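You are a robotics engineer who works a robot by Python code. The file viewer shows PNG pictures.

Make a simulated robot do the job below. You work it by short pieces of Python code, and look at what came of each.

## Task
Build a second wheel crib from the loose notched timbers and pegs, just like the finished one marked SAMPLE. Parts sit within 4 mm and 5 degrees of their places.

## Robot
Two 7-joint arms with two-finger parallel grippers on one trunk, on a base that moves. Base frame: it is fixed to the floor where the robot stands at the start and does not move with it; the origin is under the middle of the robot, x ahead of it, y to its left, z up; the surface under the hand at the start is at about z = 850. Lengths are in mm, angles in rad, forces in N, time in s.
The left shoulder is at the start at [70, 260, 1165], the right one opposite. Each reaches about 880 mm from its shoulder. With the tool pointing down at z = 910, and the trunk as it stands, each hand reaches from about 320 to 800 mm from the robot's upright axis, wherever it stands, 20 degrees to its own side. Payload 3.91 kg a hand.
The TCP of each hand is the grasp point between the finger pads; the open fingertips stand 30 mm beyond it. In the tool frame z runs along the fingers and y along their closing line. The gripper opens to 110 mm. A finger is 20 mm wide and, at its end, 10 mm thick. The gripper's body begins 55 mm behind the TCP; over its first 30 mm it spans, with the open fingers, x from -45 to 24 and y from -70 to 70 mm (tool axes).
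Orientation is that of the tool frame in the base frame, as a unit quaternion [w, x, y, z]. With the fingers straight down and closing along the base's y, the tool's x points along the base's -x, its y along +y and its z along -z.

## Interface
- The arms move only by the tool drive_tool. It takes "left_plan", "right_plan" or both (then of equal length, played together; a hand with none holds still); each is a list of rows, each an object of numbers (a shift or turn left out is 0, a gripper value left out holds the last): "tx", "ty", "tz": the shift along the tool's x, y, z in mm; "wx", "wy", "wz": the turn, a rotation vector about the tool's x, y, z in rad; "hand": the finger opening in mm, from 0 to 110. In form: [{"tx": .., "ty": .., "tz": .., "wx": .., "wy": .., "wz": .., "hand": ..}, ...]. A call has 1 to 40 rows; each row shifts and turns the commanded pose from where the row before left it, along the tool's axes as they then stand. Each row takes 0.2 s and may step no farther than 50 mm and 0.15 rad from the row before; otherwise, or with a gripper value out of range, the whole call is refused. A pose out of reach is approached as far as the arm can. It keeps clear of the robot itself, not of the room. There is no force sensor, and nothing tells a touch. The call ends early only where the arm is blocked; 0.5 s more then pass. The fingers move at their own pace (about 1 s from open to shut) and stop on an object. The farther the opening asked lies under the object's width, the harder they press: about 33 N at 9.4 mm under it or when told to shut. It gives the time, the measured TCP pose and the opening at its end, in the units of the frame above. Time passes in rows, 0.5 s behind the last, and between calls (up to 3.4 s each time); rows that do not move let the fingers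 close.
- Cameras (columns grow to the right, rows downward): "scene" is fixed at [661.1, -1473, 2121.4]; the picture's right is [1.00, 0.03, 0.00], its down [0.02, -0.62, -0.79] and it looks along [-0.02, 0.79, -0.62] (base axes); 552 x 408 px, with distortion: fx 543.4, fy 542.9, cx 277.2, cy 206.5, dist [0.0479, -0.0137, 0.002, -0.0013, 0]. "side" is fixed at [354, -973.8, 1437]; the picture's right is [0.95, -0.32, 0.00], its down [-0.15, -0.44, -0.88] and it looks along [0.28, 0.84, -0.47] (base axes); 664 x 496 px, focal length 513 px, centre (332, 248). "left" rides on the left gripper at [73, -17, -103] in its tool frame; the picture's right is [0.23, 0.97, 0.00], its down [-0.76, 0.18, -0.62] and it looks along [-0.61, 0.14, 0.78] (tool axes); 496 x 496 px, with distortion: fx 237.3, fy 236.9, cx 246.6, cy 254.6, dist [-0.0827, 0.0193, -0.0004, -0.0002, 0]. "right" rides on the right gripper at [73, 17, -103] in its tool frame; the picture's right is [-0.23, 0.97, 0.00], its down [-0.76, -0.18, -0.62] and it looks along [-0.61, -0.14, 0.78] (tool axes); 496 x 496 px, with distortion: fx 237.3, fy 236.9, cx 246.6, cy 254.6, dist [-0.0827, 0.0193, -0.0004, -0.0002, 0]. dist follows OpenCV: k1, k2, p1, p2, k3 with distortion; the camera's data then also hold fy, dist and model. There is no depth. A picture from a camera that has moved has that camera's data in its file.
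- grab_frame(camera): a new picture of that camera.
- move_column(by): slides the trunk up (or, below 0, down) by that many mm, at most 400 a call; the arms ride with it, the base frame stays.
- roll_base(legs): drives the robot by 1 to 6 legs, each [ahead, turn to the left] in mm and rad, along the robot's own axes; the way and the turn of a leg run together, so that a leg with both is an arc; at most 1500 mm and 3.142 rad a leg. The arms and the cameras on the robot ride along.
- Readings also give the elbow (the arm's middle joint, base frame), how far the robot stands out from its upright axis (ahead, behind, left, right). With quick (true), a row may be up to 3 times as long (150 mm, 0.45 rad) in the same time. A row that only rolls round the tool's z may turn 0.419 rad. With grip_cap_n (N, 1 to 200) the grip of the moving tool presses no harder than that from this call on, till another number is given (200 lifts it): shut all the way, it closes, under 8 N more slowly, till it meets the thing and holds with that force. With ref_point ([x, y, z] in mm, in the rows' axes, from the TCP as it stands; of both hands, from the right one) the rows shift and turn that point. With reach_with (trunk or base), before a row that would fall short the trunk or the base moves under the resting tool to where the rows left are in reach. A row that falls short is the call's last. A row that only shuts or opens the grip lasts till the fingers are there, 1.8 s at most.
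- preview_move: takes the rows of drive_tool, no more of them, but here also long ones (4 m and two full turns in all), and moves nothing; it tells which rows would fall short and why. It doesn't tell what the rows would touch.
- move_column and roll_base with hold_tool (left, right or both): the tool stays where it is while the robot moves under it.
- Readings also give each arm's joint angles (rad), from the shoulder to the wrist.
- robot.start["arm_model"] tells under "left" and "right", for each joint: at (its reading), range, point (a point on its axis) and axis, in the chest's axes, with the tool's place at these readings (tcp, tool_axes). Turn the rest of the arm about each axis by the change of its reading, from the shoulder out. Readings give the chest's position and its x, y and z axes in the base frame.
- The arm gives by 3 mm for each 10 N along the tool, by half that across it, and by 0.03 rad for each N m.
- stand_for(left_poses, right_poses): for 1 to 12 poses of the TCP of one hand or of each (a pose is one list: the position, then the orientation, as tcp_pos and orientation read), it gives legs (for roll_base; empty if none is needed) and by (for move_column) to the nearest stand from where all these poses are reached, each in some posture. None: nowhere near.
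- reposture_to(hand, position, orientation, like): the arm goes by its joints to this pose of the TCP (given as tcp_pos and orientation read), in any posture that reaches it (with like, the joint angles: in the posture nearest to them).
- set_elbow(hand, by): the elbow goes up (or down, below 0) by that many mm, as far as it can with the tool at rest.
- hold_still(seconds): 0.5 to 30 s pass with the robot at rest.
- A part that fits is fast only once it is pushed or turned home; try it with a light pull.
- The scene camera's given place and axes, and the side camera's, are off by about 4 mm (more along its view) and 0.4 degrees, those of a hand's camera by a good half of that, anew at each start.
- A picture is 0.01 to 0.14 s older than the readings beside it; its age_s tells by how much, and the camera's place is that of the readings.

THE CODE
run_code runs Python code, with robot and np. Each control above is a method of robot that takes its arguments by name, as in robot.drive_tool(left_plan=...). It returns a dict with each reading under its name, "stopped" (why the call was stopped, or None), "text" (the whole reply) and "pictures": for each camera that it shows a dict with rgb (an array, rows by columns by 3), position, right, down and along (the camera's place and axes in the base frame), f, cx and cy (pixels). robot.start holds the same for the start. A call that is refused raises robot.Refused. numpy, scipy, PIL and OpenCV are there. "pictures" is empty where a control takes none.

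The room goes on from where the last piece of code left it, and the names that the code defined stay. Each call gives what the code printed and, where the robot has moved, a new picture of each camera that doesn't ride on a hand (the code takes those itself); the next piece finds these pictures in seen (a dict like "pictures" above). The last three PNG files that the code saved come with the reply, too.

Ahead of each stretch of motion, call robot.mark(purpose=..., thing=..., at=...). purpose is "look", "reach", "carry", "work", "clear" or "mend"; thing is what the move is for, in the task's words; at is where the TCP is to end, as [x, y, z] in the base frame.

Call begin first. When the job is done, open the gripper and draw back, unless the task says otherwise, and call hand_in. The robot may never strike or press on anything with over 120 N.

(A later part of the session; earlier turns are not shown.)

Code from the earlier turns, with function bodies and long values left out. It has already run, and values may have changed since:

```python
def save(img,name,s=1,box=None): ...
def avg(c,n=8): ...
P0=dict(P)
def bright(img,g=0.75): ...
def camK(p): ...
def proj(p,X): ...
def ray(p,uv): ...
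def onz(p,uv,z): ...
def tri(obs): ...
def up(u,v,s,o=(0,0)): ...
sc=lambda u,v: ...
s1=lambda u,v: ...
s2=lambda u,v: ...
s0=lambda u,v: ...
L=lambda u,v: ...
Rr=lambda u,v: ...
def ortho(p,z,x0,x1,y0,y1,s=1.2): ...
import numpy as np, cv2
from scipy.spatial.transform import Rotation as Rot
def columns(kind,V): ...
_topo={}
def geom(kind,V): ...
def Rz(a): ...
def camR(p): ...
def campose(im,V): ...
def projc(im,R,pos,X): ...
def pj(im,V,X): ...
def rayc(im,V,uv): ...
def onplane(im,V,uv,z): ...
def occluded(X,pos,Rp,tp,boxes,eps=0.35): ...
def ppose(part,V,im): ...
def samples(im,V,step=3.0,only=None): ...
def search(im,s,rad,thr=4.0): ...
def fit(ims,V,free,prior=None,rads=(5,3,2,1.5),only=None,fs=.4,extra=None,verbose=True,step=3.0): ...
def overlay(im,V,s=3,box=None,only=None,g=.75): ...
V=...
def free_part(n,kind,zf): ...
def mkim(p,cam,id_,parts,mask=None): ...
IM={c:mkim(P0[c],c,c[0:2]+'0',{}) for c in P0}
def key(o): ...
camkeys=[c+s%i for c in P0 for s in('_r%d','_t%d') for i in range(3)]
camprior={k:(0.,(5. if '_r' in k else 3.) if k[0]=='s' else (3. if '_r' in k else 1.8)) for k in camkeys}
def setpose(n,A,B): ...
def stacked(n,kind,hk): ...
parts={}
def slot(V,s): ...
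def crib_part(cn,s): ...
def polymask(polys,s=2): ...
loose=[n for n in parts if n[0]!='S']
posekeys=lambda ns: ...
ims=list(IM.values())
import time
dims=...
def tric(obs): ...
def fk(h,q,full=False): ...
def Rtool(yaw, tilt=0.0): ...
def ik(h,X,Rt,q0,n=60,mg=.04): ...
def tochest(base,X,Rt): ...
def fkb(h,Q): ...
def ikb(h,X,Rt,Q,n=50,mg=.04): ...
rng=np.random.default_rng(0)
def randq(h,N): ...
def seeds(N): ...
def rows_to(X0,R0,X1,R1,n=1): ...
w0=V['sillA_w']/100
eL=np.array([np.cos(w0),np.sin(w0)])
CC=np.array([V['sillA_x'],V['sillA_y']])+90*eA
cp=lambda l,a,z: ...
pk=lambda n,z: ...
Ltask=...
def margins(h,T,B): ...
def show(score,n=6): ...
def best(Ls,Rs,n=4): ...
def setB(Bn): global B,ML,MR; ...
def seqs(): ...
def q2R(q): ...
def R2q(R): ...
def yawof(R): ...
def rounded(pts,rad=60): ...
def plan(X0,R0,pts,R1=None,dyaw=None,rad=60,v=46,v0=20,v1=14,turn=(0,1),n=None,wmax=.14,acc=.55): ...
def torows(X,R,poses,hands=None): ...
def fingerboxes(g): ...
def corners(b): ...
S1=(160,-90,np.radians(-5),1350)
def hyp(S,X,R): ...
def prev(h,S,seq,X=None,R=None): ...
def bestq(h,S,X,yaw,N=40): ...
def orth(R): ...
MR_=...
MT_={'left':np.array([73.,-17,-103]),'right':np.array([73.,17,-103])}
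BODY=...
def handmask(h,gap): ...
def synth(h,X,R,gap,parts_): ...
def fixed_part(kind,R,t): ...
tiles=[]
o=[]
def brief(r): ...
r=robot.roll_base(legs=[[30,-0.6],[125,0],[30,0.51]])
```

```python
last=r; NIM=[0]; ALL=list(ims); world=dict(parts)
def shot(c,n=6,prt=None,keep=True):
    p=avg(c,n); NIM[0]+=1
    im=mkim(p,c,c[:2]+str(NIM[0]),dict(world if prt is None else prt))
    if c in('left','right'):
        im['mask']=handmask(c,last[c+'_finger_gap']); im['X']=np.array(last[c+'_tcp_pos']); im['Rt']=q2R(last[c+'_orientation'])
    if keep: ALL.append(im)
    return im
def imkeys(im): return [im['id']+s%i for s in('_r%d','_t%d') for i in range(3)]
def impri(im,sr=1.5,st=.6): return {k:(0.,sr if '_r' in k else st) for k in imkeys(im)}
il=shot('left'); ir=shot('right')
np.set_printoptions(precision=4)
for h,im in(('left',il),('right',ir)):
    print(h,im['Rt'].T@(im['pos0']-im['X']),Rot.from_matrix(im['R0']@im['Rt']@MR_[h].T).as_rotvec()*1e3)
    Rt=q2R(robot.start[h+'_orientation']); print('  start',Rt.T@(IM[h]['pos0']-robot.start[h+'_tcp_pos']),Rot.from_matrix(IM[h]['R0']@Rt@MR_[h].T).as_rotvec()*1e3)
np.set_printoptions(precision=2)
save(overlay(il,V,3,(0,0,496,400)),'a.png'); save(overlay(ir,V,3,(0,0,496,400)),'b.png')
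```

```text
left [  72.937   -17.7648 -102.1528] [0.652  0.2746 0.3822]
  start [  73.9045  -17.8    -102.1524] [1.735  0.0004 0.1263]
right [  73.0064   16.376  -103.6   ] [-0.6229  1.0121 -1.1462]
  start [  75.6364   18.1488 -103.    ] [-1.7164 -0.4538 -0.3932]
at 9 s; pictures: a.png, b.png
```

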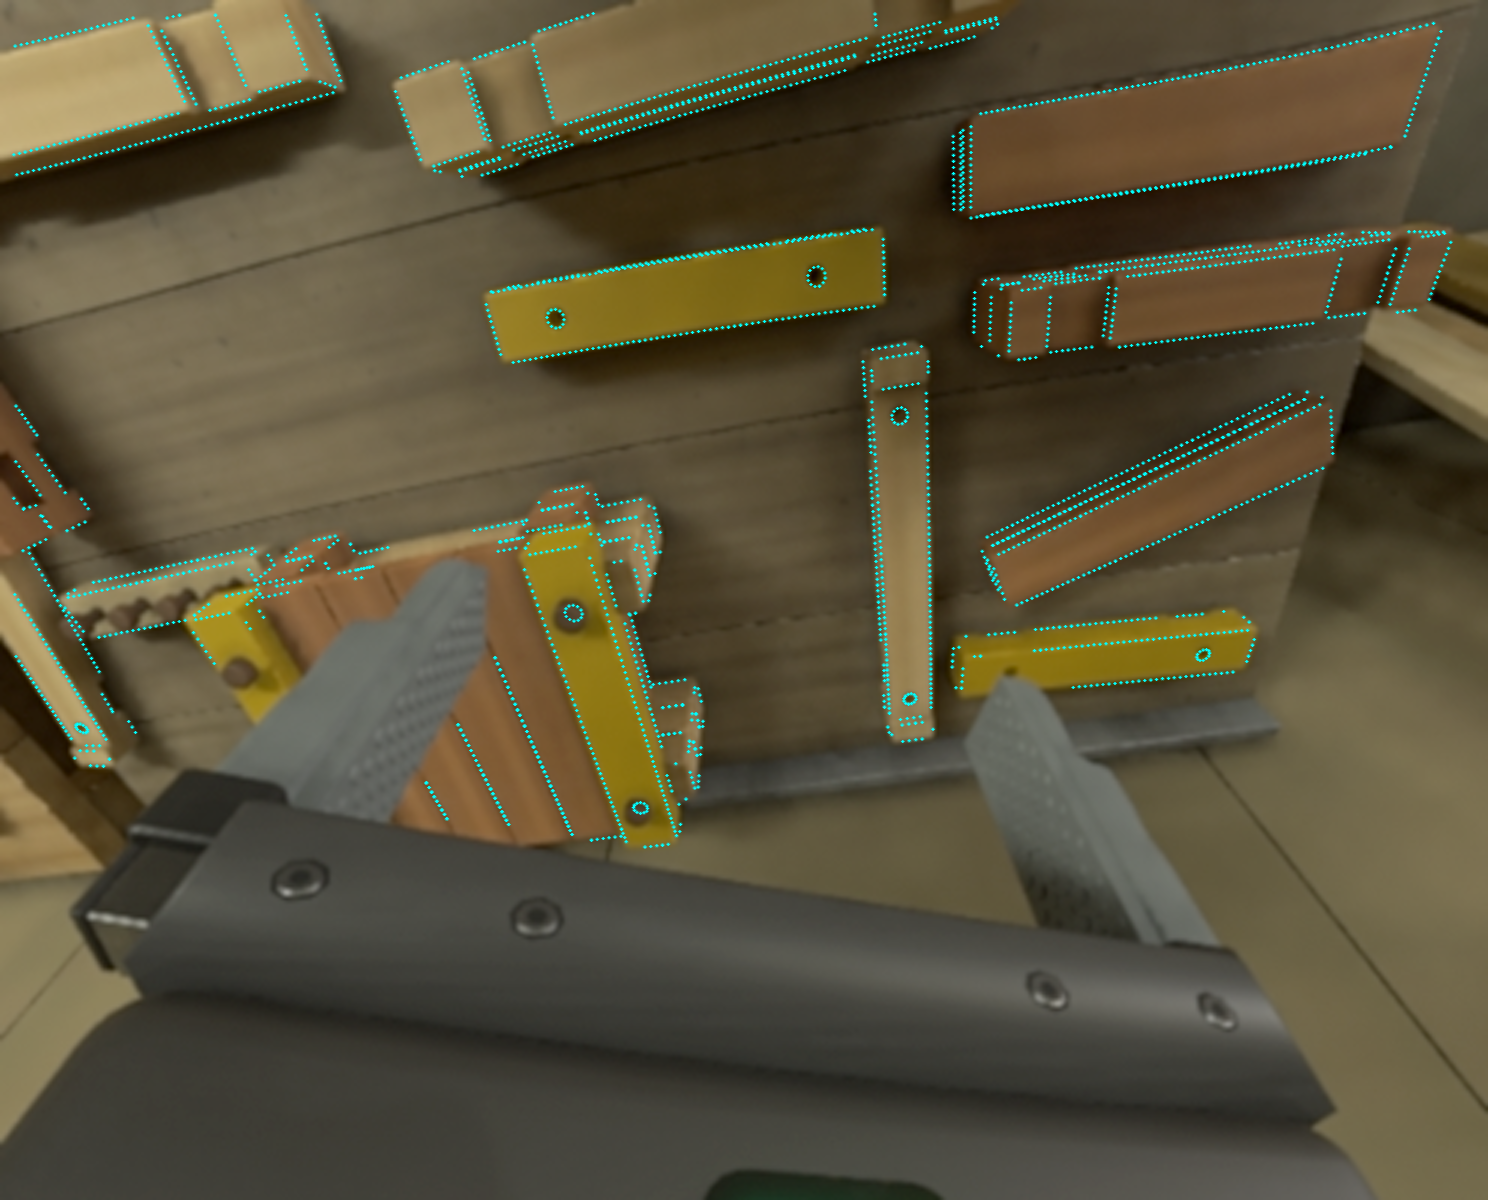

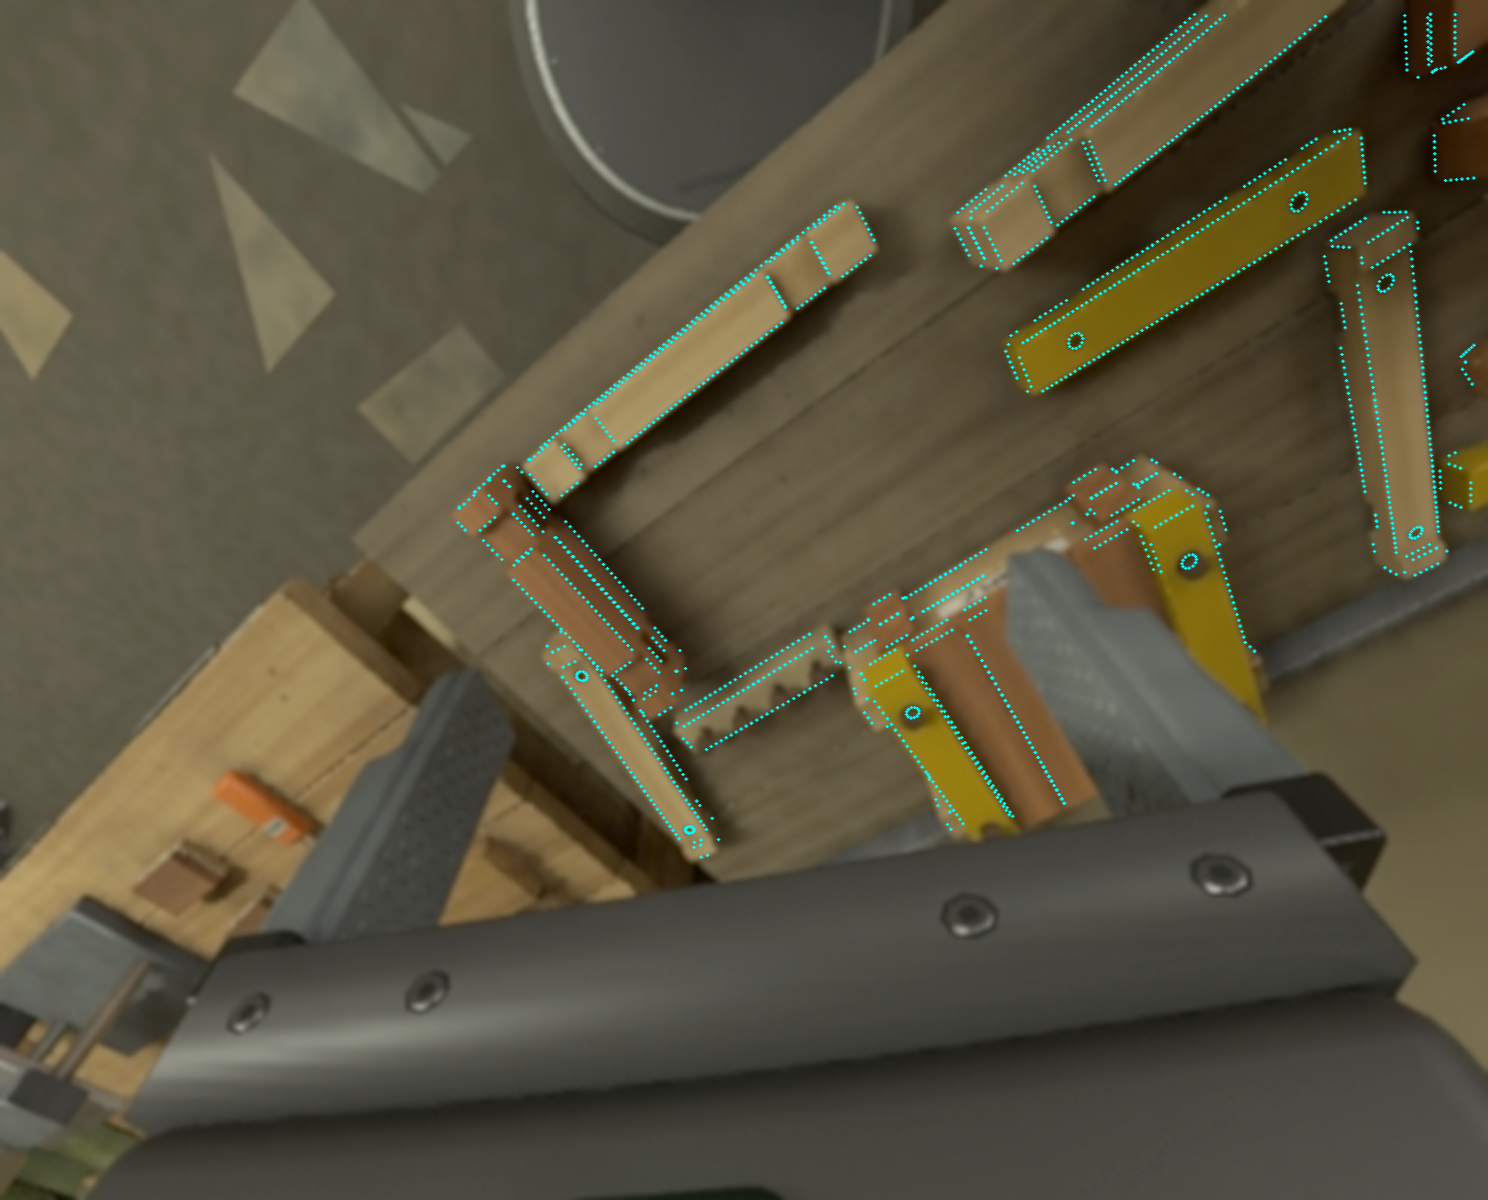

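```python
def fuse(im):
    h=im['cam']
    im['pos0']=.5*(im['pos0']+im['X']+im['Rt']@MT_[h]); im['R0']=orth(im['R0']+MR_[h]@im['Rt'].T)
for h in('left','right'):
    IM[h]['X']=np.array(robot.start[h+'_tcp_pos']); IM[h]['Rt']=q2R(robot.start[h+'_orientation']); fuse(IM[h])
fuse(il);fuse(ir)
def shot(c,n=6,prt=None,keep=True):
    p=avg(c,n); NIM[0]+=1
    im=mkim(p,c,c[:2]+str(NIM[0]),dict(world if prt is None else prt))
    if c in('left','right'):
        im['mask']=handmask(c,last[c+'_finger_gap']); im['X']=np.array(last[c+'_tcp_pos']); im['Rt']=q2R(last[c+'_orientation']); fuse(im)
    if keep: ALL.append(im)
    return im
_slot0=slot
def slot(V,s):
    w,t=_slot0(V,s)
    if s[0]=='cap': t=(t[0],t[1],t[2]+V.get('dzc',0))
    return w,t
V.update(Dc=4.5,dzc=3.3,NWc=42.,Lb=215.); V['blk_x']-=8*eL[0]; V['blk_y']-=8*eL[1]
def BA(imgs,keys,rads=(2,1.5,1.5),pri=None,**kw):
    pr=dict(camprior); ks=list(keys)
    for im in imgs:
        if im['cam'] in('left','right'): ks+=imkeys(im); pr.update(impri(im,.8,.5))
    pr.update(pri or {})
    return fit(imgs,V,ks,pr,rads=rads,**kw)
dims=dims+['dzc'] if 'dzc' not in dims else dims
t=time.time(); sd=BA(ALL,posekeys(loose+['smp'])+dims+camkeys,rads=(2.5,2,1.5,1.5)); print(time.time()-t)
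def showdims(ks=None): print(' '.join('%s %.1f(%.1f)'%(k,V[k],sd.get(k,0)) for k in (ks or dims)))
def showposes(ns): 
    for n in ns: print(n,round(V[n+'_x'],1),round(V[n+'_y'],1),round(np.degrees(V[n+'_w']/100),2),end=' | ')
    print()
showdims(); print(np.array([V[k] for k in camkeys]).reshape(4,6)); showposes(loose+['smp'])
save(overlay(IM['side'],V,8,(200,180,400,290)),'a.png')
```

```text
fit: [('sc0', 1225, 0.15), ('si0', 2062, 0.22), ('le0', 1501, 0.18), ('ri0', 866, 0.21), ('le1', 1736, 0.2), ('ri2', 1177, 0.2)]
20.95630693435669
H 44.4(0.2) W 40.0(0.1) D 11.0(0.1) NW 41.1(0.2) L1 341.3(0.6) L2 270.8(0.6) a 110.3(0.2) b 90.2(0.2) h 127.5(0.3) r 150.0(0.5) Dr 9.2(0.2) Lc 271.4(0.6) Wc 44.8(0.2) Hc 38.1(0.3) Dc 6.2(0.8) NWc 42.0(30.0) Lp 271.6(0.6) Wp 52.3(0.2) Hp 18.8(0.2) rh 5.9(0.2) Lb 210.3(1.5) Wb 41.6(0.7) Hb 32.8(0.6) zt 848.6(1.4) pp 52.4(0.4) dzc 5.7(0.8)
[[-3.92 -1.54  5.92 -2.19 -1.35  2.24]
 [-3.29  0.33 -0.3   0.95 -0.42 -0.16]
 [ 2.8  -2.1  -0.37 -0.38 -0.25 -1.75]
 [-0.53  0.37 -0.39  0.92  0.44  1.96]]
sillB 255.1 427.1 -74.43 | mid1 410.8 197.6 -70.12 | mid2 410.4 197.3 -70.08 | plA1 402.3 496.4 -72.78 | plA2 401.4 497.5 -72.8 | redB1 483.2 535.4 -73.83 | redB2 483.1 534.8 -73.83 | plB1 627.8 589.6 -53.59 | plB2 630.0 589.7 -53.06 | capB 772.1 609.2 -75.08 | topB 715.9 399.4 17.27 | capA 538.5 195.7 -74.64 | redA1 640.4 -378.0 16.9 | redA2 640.2 -378.9 16.96 | topA 856.2 -412.4 6.08 | sillA 479.2 -204.4 -73.5 | blk 822.1 -251.1 -73.09 | smp 847.5 49.0 -72.66 |
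at 9 s; pictures: a.png
```

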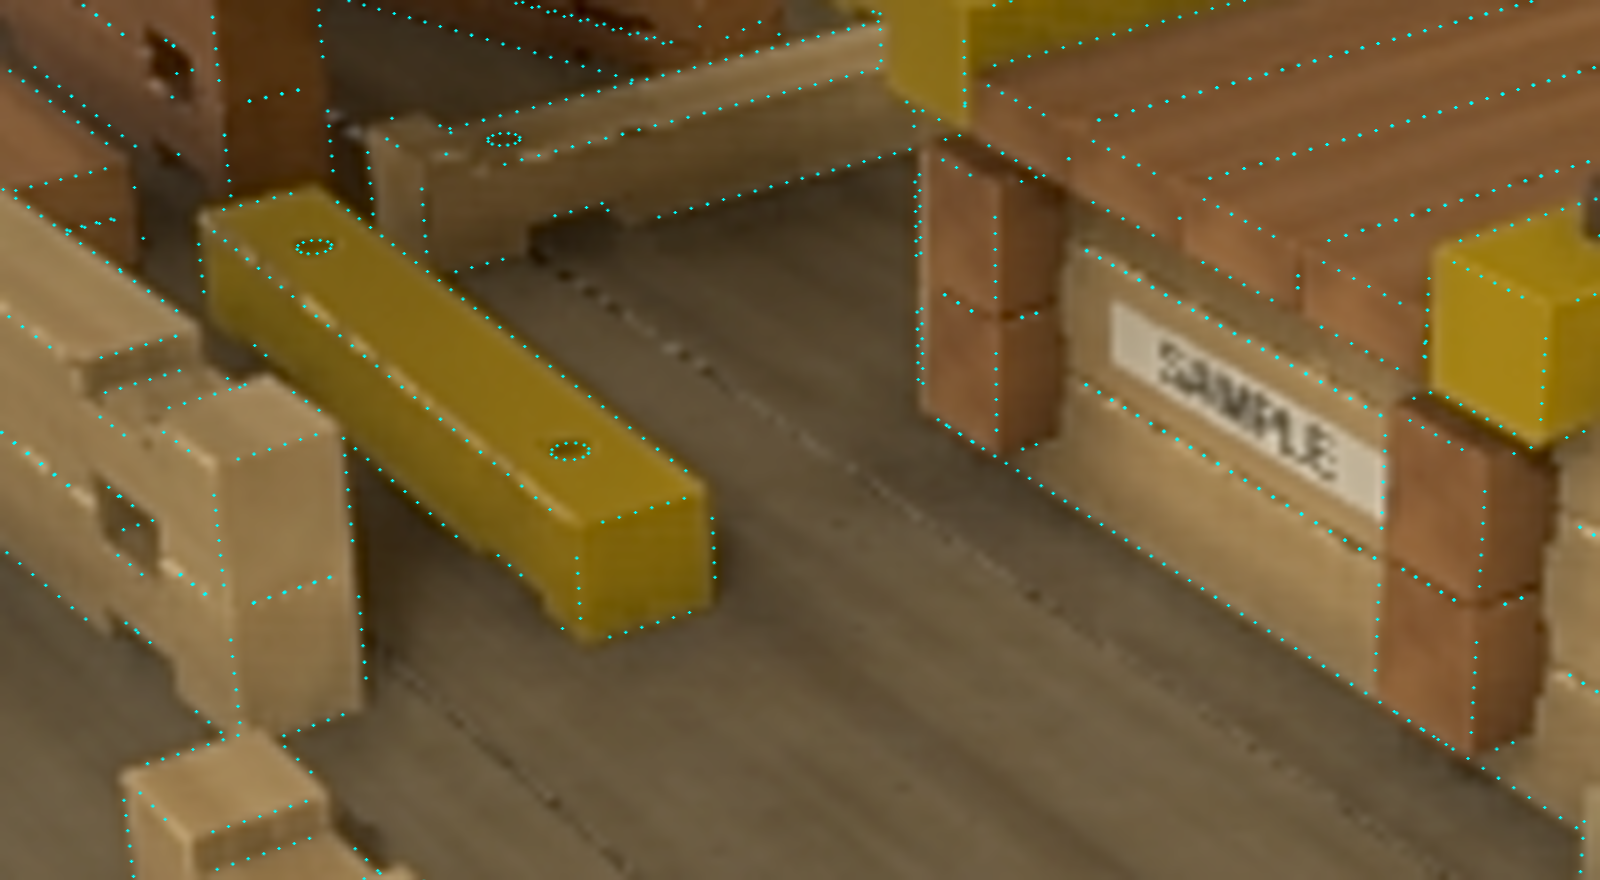

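```python
def stand(): 
    a=np.array(last['chest axes']); c=last['chest position']; return (c[0],c[1],last['robot x, y, heading'][2],c[2])
yawB=V['sillB_w']/100+np.pi
T=np.array([V['sillB_x'],V['sillB_y'],1030.])
b=bestq('left',stand(),T,np.degrees(yawB)); print(b, bestq('left',stand(),[T[0],T[1],888],np.degrees(yawB)))
x,rr=tochest(stand(),T,Rtool(yawB)); q,e=ik('left',x,rr,[0.3,1.9,-1.5,2.3,-0.4,-0.4,0.3],mg=.1); print(q,e)
robot.mark(purpose='reach',thing='second sill timber',at=[float(T[0]),float(T[1]),888])
try:
    last=robot.reposture_to(hand='left',position=T.tolist(),orientation=R2q(Rtool(yawB)),like=q.tolist()); brief(last); print(T,np.degrees(yawB))
except robot.Refused as ex: print('refused',ex)
```

```text
(0.1, array([ 1.21,  2.19, -2.12,  2.38, -0.79, -0.4 ,  0.33]), array([-123.,  582.,   55.])) (0.4, array([ 0.48,  1.56, -2.17,  2.04,  0.13, -0.47,  0.32]), array([ 68., 638., -34.]))
[ 0.29  1.98 -1.85  2.38 -0.04 -0.41  0.27] 9.244323299673577e-06
t 12.7 stopped None base [162.7, -92.4, -0.097] chest [160.5, -90.7, 1399.0]
  left [255.2, 426.8, 1029.3] yaw 105.53 z-axis mrad [0. 0.] gap 109.9 [0.257, 1.979, -1.829, 2.375, -0.019, -0.412, 0.274]
  right [471.8, -153.4, 1447.2] yaw 174.50 z-axis mrad [0. 0.] gap 109.9 [2.386, 0.143, -1.34, 2.007, -1.461, 0.866, -2.697]
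[ 255.11  427.07 1030.  ] 105.57078012434303
at 13 s; pictures: scene, side
```

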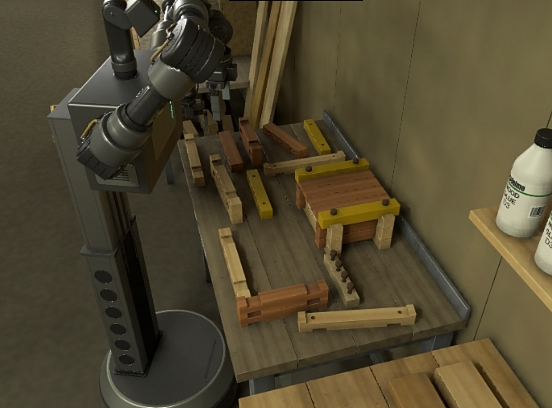

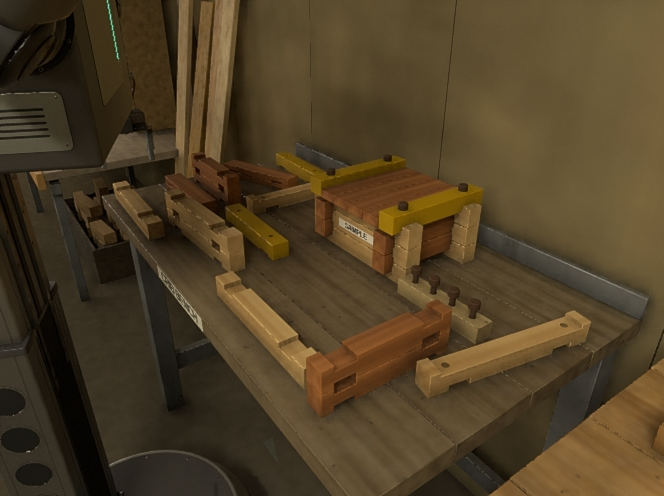

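```python
CMD={'left':[T.copy(),Rtool(yawB)],'right':[np.array([470.4,-153.5,1447.2]),Rtool(np.radians(174.5))]}
i3=shot('left')
sd=BA(ALL,posekeys(loose+['smp'])+dims+camkeys,rads=(2.5,1.5,1.5))
showdims(); print(np.array([V[k] for k in camkeys]).reshape(4,6)); showposes(['sillB','sillA','mid2','smp']); print([round(V[k],2) for k in imkeys(i3)])
save(overlay(i3,V,3,(0,0,496,400)),'a.png'); save(bright(i3['rgb']),'b.png',5,(130,0,430,300))
```

```text
fit: [('sc0', 1214, 0.15), ('si0', 2034, 0.21), ('le0', 1519, 0.18), ('ri0', 879, 0.22), ('le1', 1755, 0.2), ('ri2', 1179, 0.19), ('le3', 915, 0.17)]
H 44.5(0.1) W 39.9(0.1) D 11.1(0.1) NW 41.1(0.2) L1 340.8(0.4) L2 270.4(0.5) a 110.1(0.2) b 90.1(0.2) h 127.4(0.2) r 149.8(0.5) Dr 9.3(0.2) Lc 271.1(0.6) Wc 44.7(0.2) Hc 38.2(0.3) Dc 6.3(0.7) NWc 42.1(30.0) Lp 271.1(0.6) Wp 52.4(0.2) Hp 19.1(0.2) rh 5.9(0.2) Lb 210.2(1.5) Wb 41.5(0.7) Hb 32.9(0.6) zt 849.0(1.3) pp 52.4(0.3) dzc 5.7(0.8)
[[-3.93 -2.38  5.16 -2.45 -1.76  3.16]
 [-3.33 -0.61 -0.72  0.27 -0.71  0.04]
 [ 2.57 -1.3  -1.21 -0.61 -1.94 -2.99]
 [-0.29  1.32 -1.29  0.07 -0.31  1.21]]
sillB 253.3 426.0 -74.39 | sillA 477.8 -204.3 -73.43 | mid2 408.6 196.8 -70.01 | smp 845.5 49.2 -72.57 | 
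[np.float64(0.06), np.float64(0.15), np.float64(0.12), np.float64(0.19), np.float64(-0.28), np.float64(0.14)]
at 13 s; pictures: a.png, b.png
```

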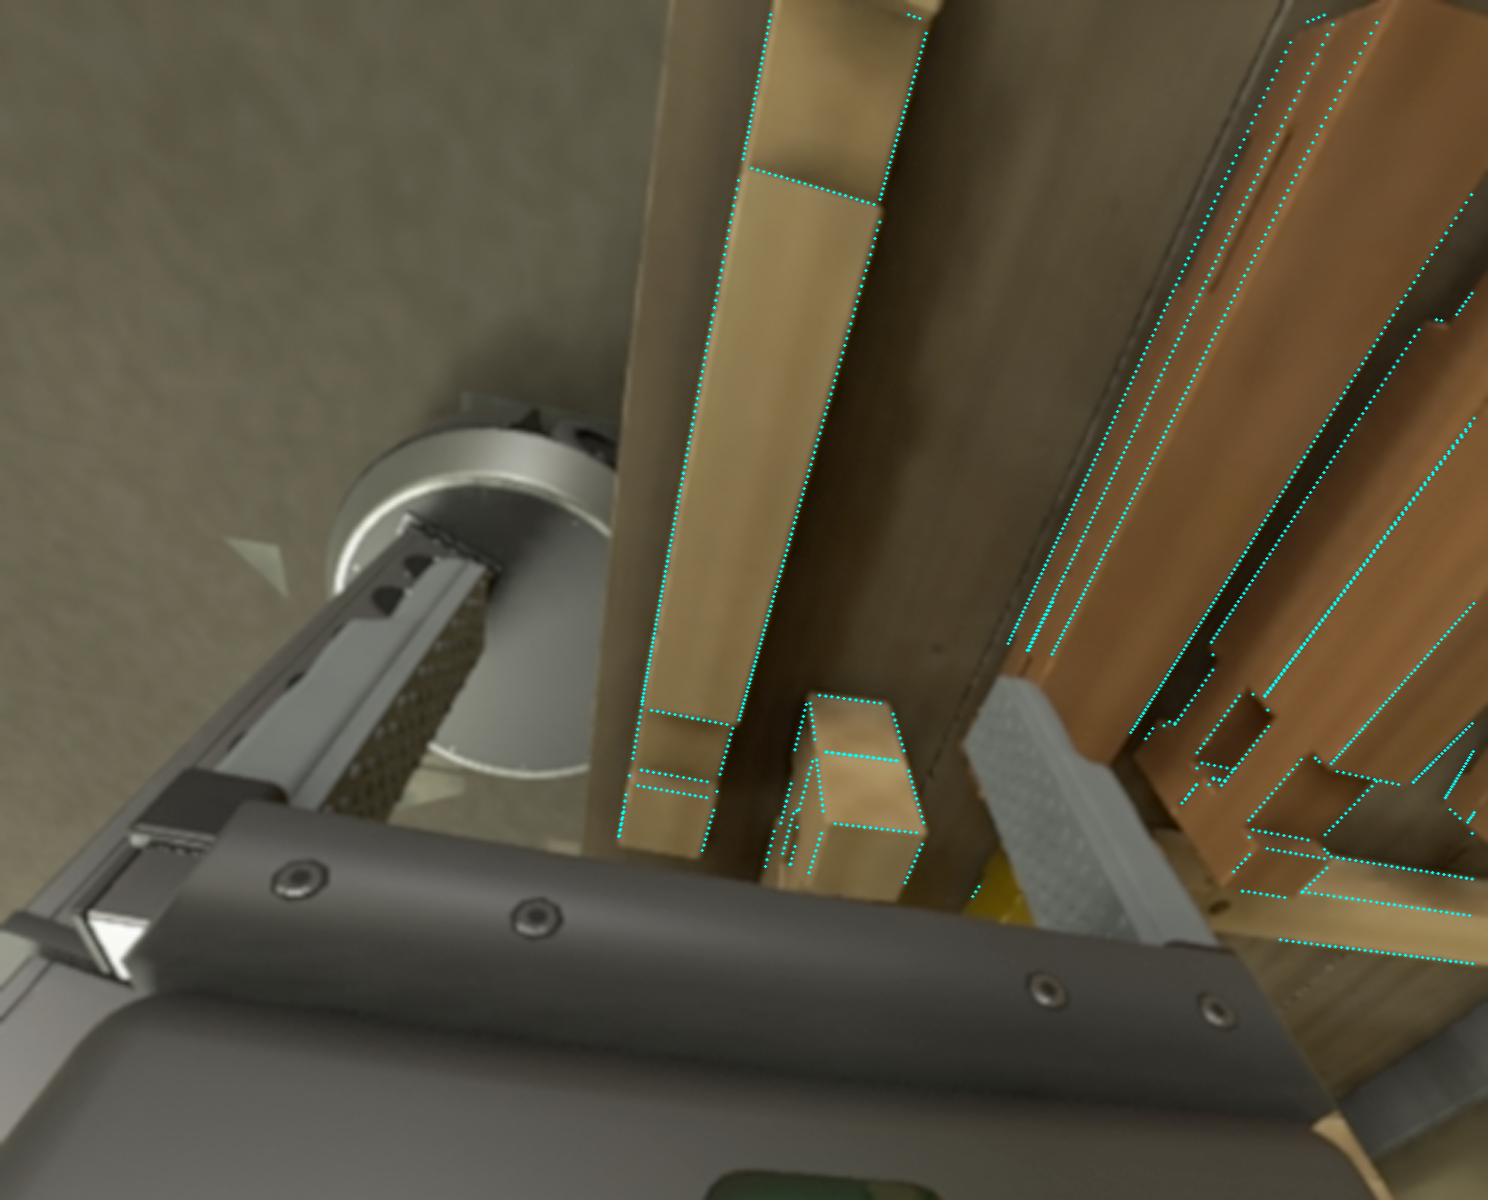

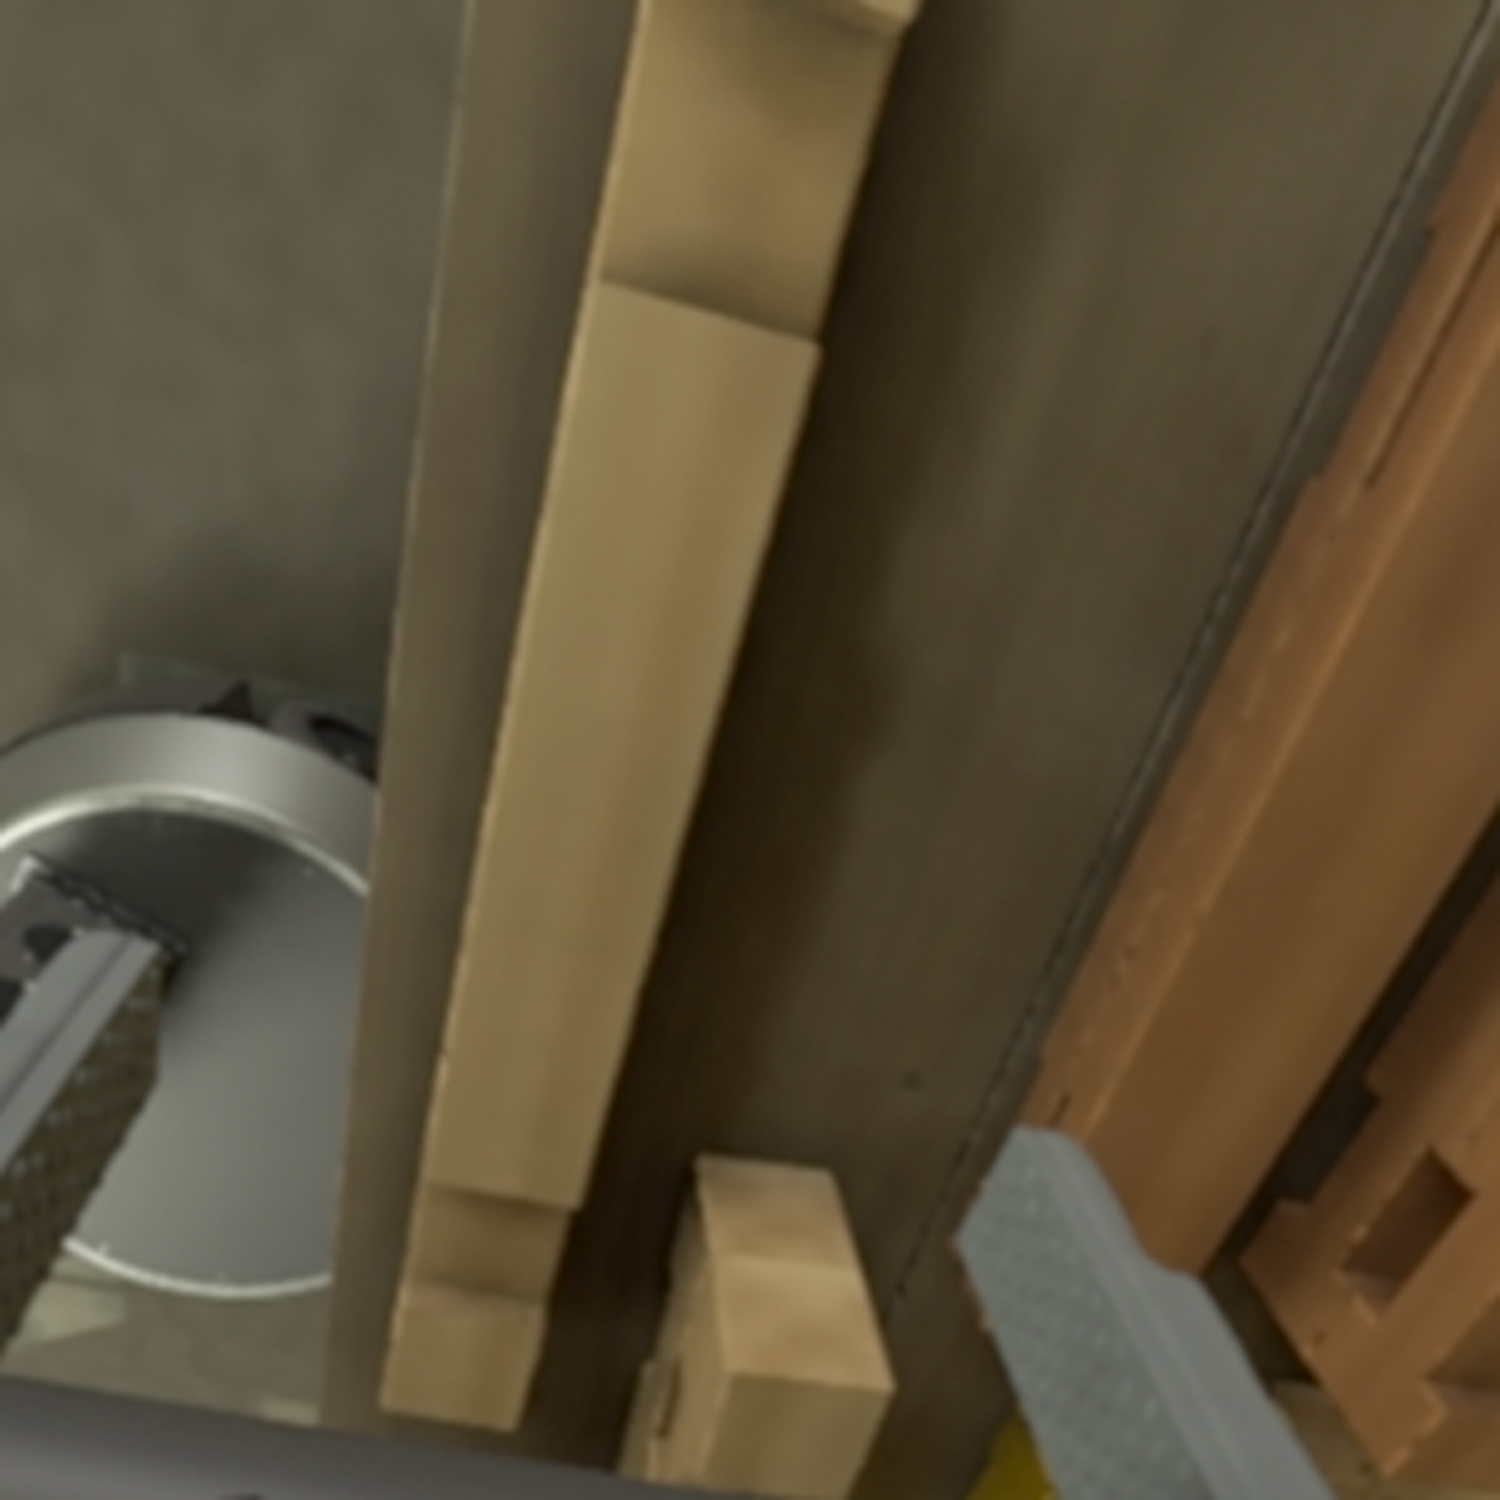

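```python
LOG=[]
def go(left=None,right=None,hl=None,hr=None,preview=False,quiet=False,**kw):
    global last
    P_={'left':left,'right':right}; Hn={'left':hl,'right':hr}; args={}
    N=max(len(p) for p in P_.values() if p is not None)
    for h,p in P_.items():
        if p is None: continue
        p=list(p)+[p[-1]]*(N-len(p)); args[h+'_plan']=torows(*CMD[h],p,Hn[h])
    if preview: return robot.preview_move(**args)['text']
    chk=robot.preview_move(**args)['text']
    if 'every row is in reach' not in chk or 'short' in chk:
        if 'reach_with' not in kw: raise RuntimeError(chk)
        print('preview:',chk)
    last=robot.drive_tool(**args,**kw)
    for h,p in P_.items():
        if p is not None: CMD[h]=[p[-1][0].copy(),p[-1][1].copy()]
    if last['stopped']: print('STOPPED',last['stopped'],last['text'][:400])
    for h,p in P_.items():
        if p is None: continue
        d=np.array(last[h+'_tcp_pos'])-CMD[h][0]; w=Rot.from_matrix(q2R(last[h+'_orientation'])@CMD[h][1].T).as_rotvec()*1e3
        LOG.append((h,CMD[h][0].copy(),d,w))
        if not quiet: print('t%.1f %s n%d cmd'%(last['t'],h,N),CMD[h][0].round(1),'yaw %.2f'%np.degrees(yawof(CMD[h][1])),'read-cmd',d.round(1),w.round(1),'gap',last[h+'_finger_gap'],'chest',last['chest position'][2],np.round(last[h+'_joint angles'],2))
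    return last
def hold(h,n=1): return [(CMD[h][0].copy(),CMD[h][1].copy())]*n
def mark(p,thing,at): robot.mark(purpose=p,thing=thing,at=[round(float(a),1) for a in at])
G=np.array([V['sillB_x'],V['sillB_y'],V['zt']+38.5]); Rg=Rtool(V['sillB_w']/100+np.pi)
mark('reach','second sill timber',G)
p=plan(*CMD['left'],[G+[0,0,70],G],Rg,turn=(0,.5))
go(left=p,hl={0:66})
i4=shot('left',keep=False)
save(overlay(i4,V,3,(0,0,496,400)),'a.png')
```

```text
t14.2 left n5 cmd [253.3 426.  887.5] yaw 105.61 read-cmd [-0.8  0.4 -0.3] [-1.2 -1.6 -1.5] gap 66.2 chest 1399.0 [ 0.23  1.56 -1.93  2.04  0.14 -0.47  0.31]
at 14 s; pictures: scene, side, a.png
```

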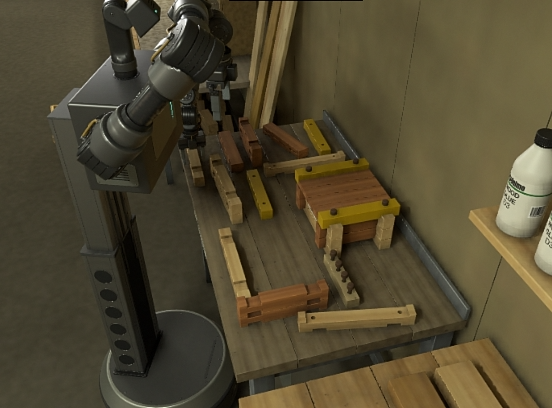

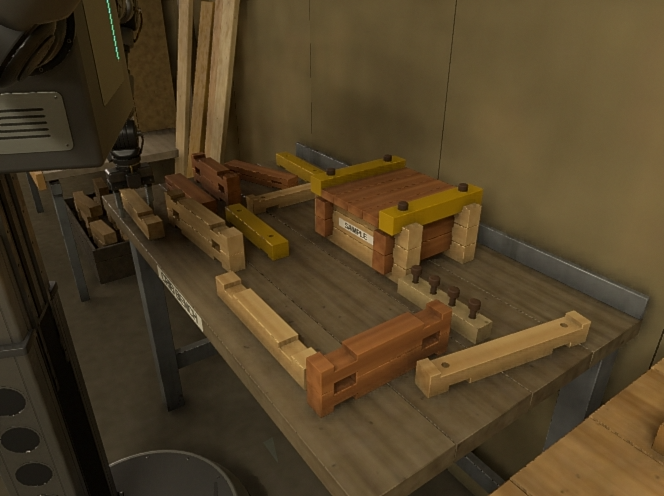

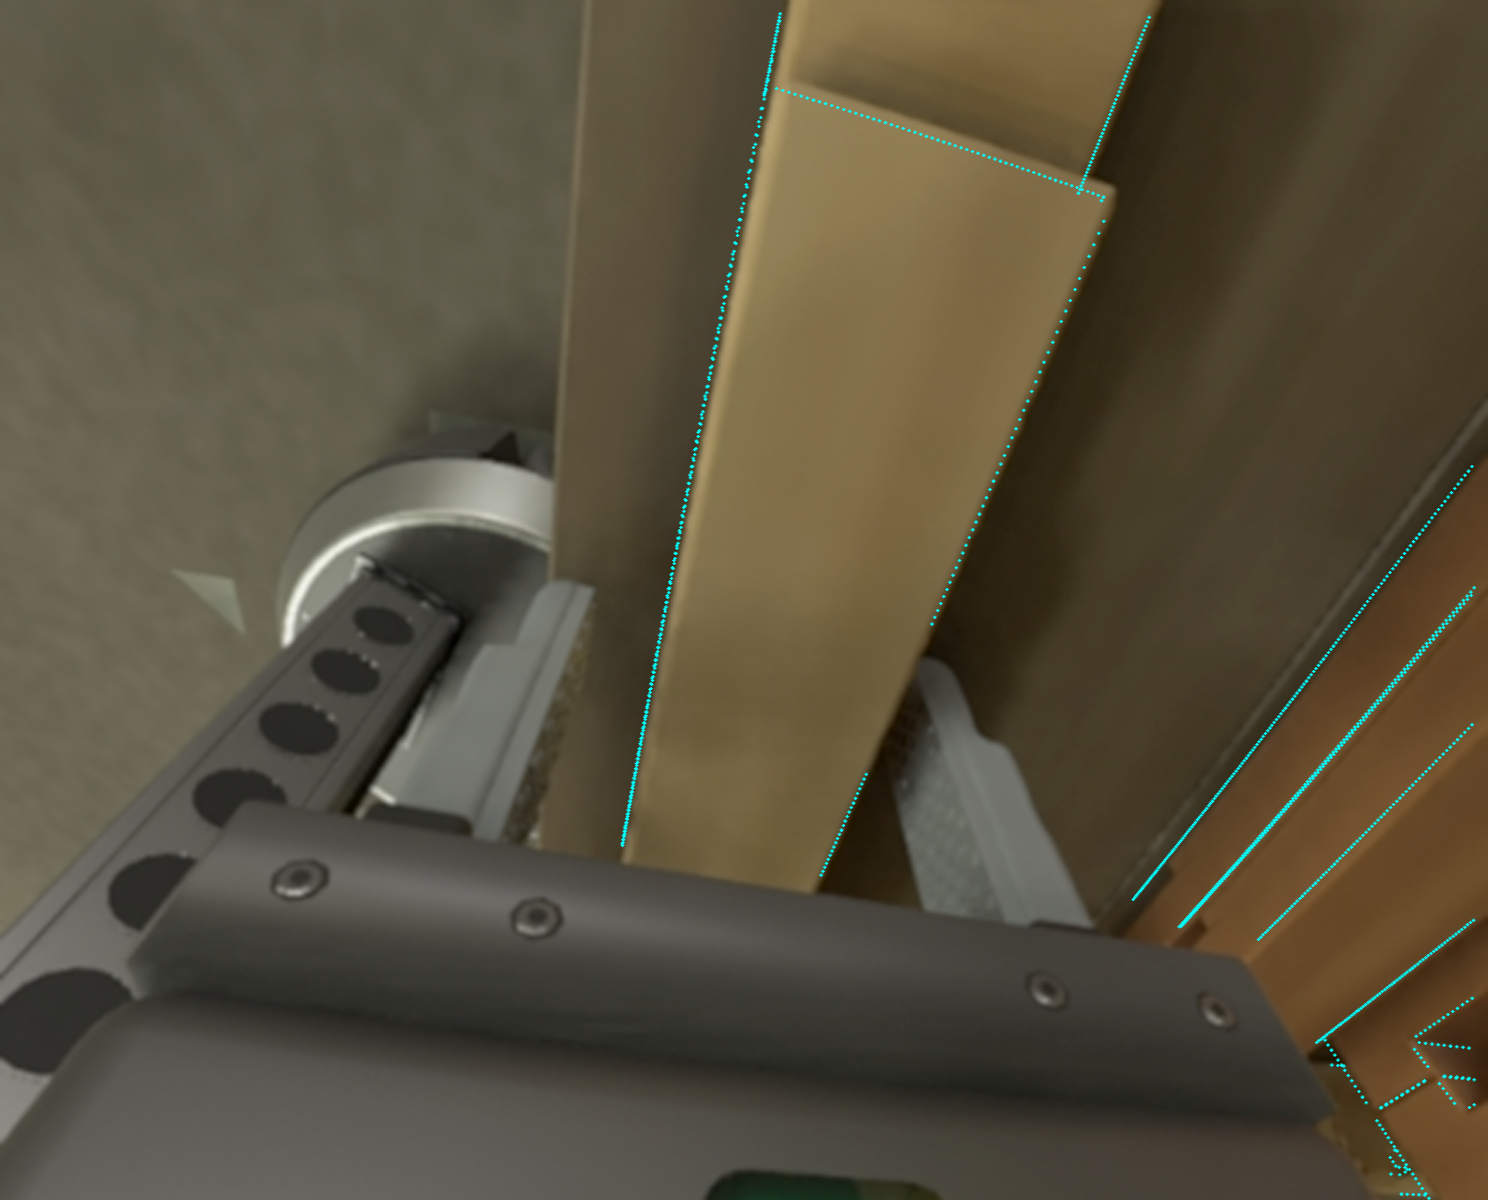

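```python
_columns0=columns
def columns(kind,V):
    def five(Lh,c,n,lo,hi,H): return [(-Lh,-c-n,0,H),(-c-n,-c+n,lo,hi),(-c+n,c-n,0,H),(c-n,c+n,lo,hi),(c+n,Lh,0,H)]
    if kind=='plank': return five(V['Lp']/2,V['b'],V['NWp']/2,V['Dp'],V['Hp'],V['Hp']),V['Wp']
    if kind=='top':
        Lh=V['L1']/2;a=V['a'];r=V['r'];t=V['H']-V['Dr'];H=V['H']+V['dHt'];nw=V['NW']/2;D=V['D']+V['dDt']
        return [(-Lh,-r,0,H),(-r,-a-nw,0,t),(-a-nw,-a+nw,D,t),(-a+nw,a-nw,0,t),(a-nw,a+nw,D,t),(a+nw,r,0,t),(r,Lh,0,H)],V['W']
    return _columns0(kind,V)
_topo.pop('plank')
def slot(V,s):
    w,t=_slot0(V,s)
    if s[0]=='cap': t=(t[0],t[1],t[2]+V['Dc']+V['zc'])
    if s[0]=='plank': t=(t[0],t[1],t[2]+V['zp'])
    return w,t
V.update(Dp=3.,NWp=42.,dHt=0.,dDt=0.,zc=-.6,zp=0.,Dc=4.)
dims=[d for d in dims if d!='dzc']+['Dp','NWp','dHt','dDt','zc','zp']
ALL.append(i4)
sd=BA(ALL,posekeys(loose+['smp'])+dims+camkeys,rads=(3.5,2,1.5))
showdims(); print(np.array([V[k] for k in camkeys]).reshape(4,6)); showposes(['sillB','sillA','mid2','smp']); print([round(float(V[k]),2) for k in imkeys(i4)])
last=robot.drive_tool(left_plan=[dict(hand=0)]); brief(last)
i5=shot('left',keep=False)
save(overlay(i5,V,3,(0,0,496,400)),'a.png')
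```

```text
fit: [('sc0', 1278, 0.18), ('si0', 2068, 0.22), ('le0', 1487, 0.18), ('ri0', 878, 0.22), ('le1', 1727, 0.18), ('ri2', 1180, 0.22), ('le3', 921, 0.18), ('le4', 614, 0.16)]
H 44.5(0.1) W 39.8(0.1) D 10.9(0.1) NW 41.1(0.2) L1 340.9(0.4) L2 270.1(0.5) a 110.1(0.1) b 90.1(0.2) h 127.7(0.2) r 150.1(0.5) Dr 9.1(0.2) Lc 270.9(0.6) Wc 44.6(0.2) Hc 38.3(0.3) Dc 6.2(0.7) NWc 41.9(30.0) Lp 270.8(0.6) Wp 52.2(0.2) Hp 19.2(0.1) rh 5.9(0.2) Lb 210.3(1.5) Wb 41.3(0.7) Hb 33.1(0.6) zt 849.0(1.3) pp 52.1(0.3) Dp 4.8(0.4) NWp 44.1(2.0) dHt 0.2(0.5) dDt -0.2(0.7) zc -2.0(0.6) zp -8.2(0.6)
[[-3.67 -2.03  4.59 -3.09 -1.2   2.71]
 [-3.38 -0.34 -0.74  0.25 -0.7  -0.23]
 [ 4.61 -1.51 -1.4  -0.92 -1.05 -2.48]
 [-0.37  1.52 -1.04 -0.29 -0.24  1.44]]
sillB 253.4 425.8 -74.39 | sillA 478.0 -204.7 -73.43 | mid2 408.9 196.6 -70.03 | smp 845.7 47.9 -72.75 | 
[0.28, -0.94, -0.66, -0.38, 0.24, 0.18]
t 15.3 stopped None base [162.7, -92.4, -0.097] chest [160.2, -90.8, 1399.0]
  left [252.8, 426.7, 887.1] yaw 105.53 z-axis mrad [ 1.6 -1.2] gap 39.7 [0.234, 1.56, -1.929, 2.039, 0.141, -0.473, 0.307]
  right [471.4, -153.4, 1447.3] yaw 174.50 z-axis mrad [0. 0.] gap 109.9 [2.386, 0.143, -1.34, 2.007, -1.461, 0.866, -2.697]
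at 15 s; pictures: scene, side, a.png
```

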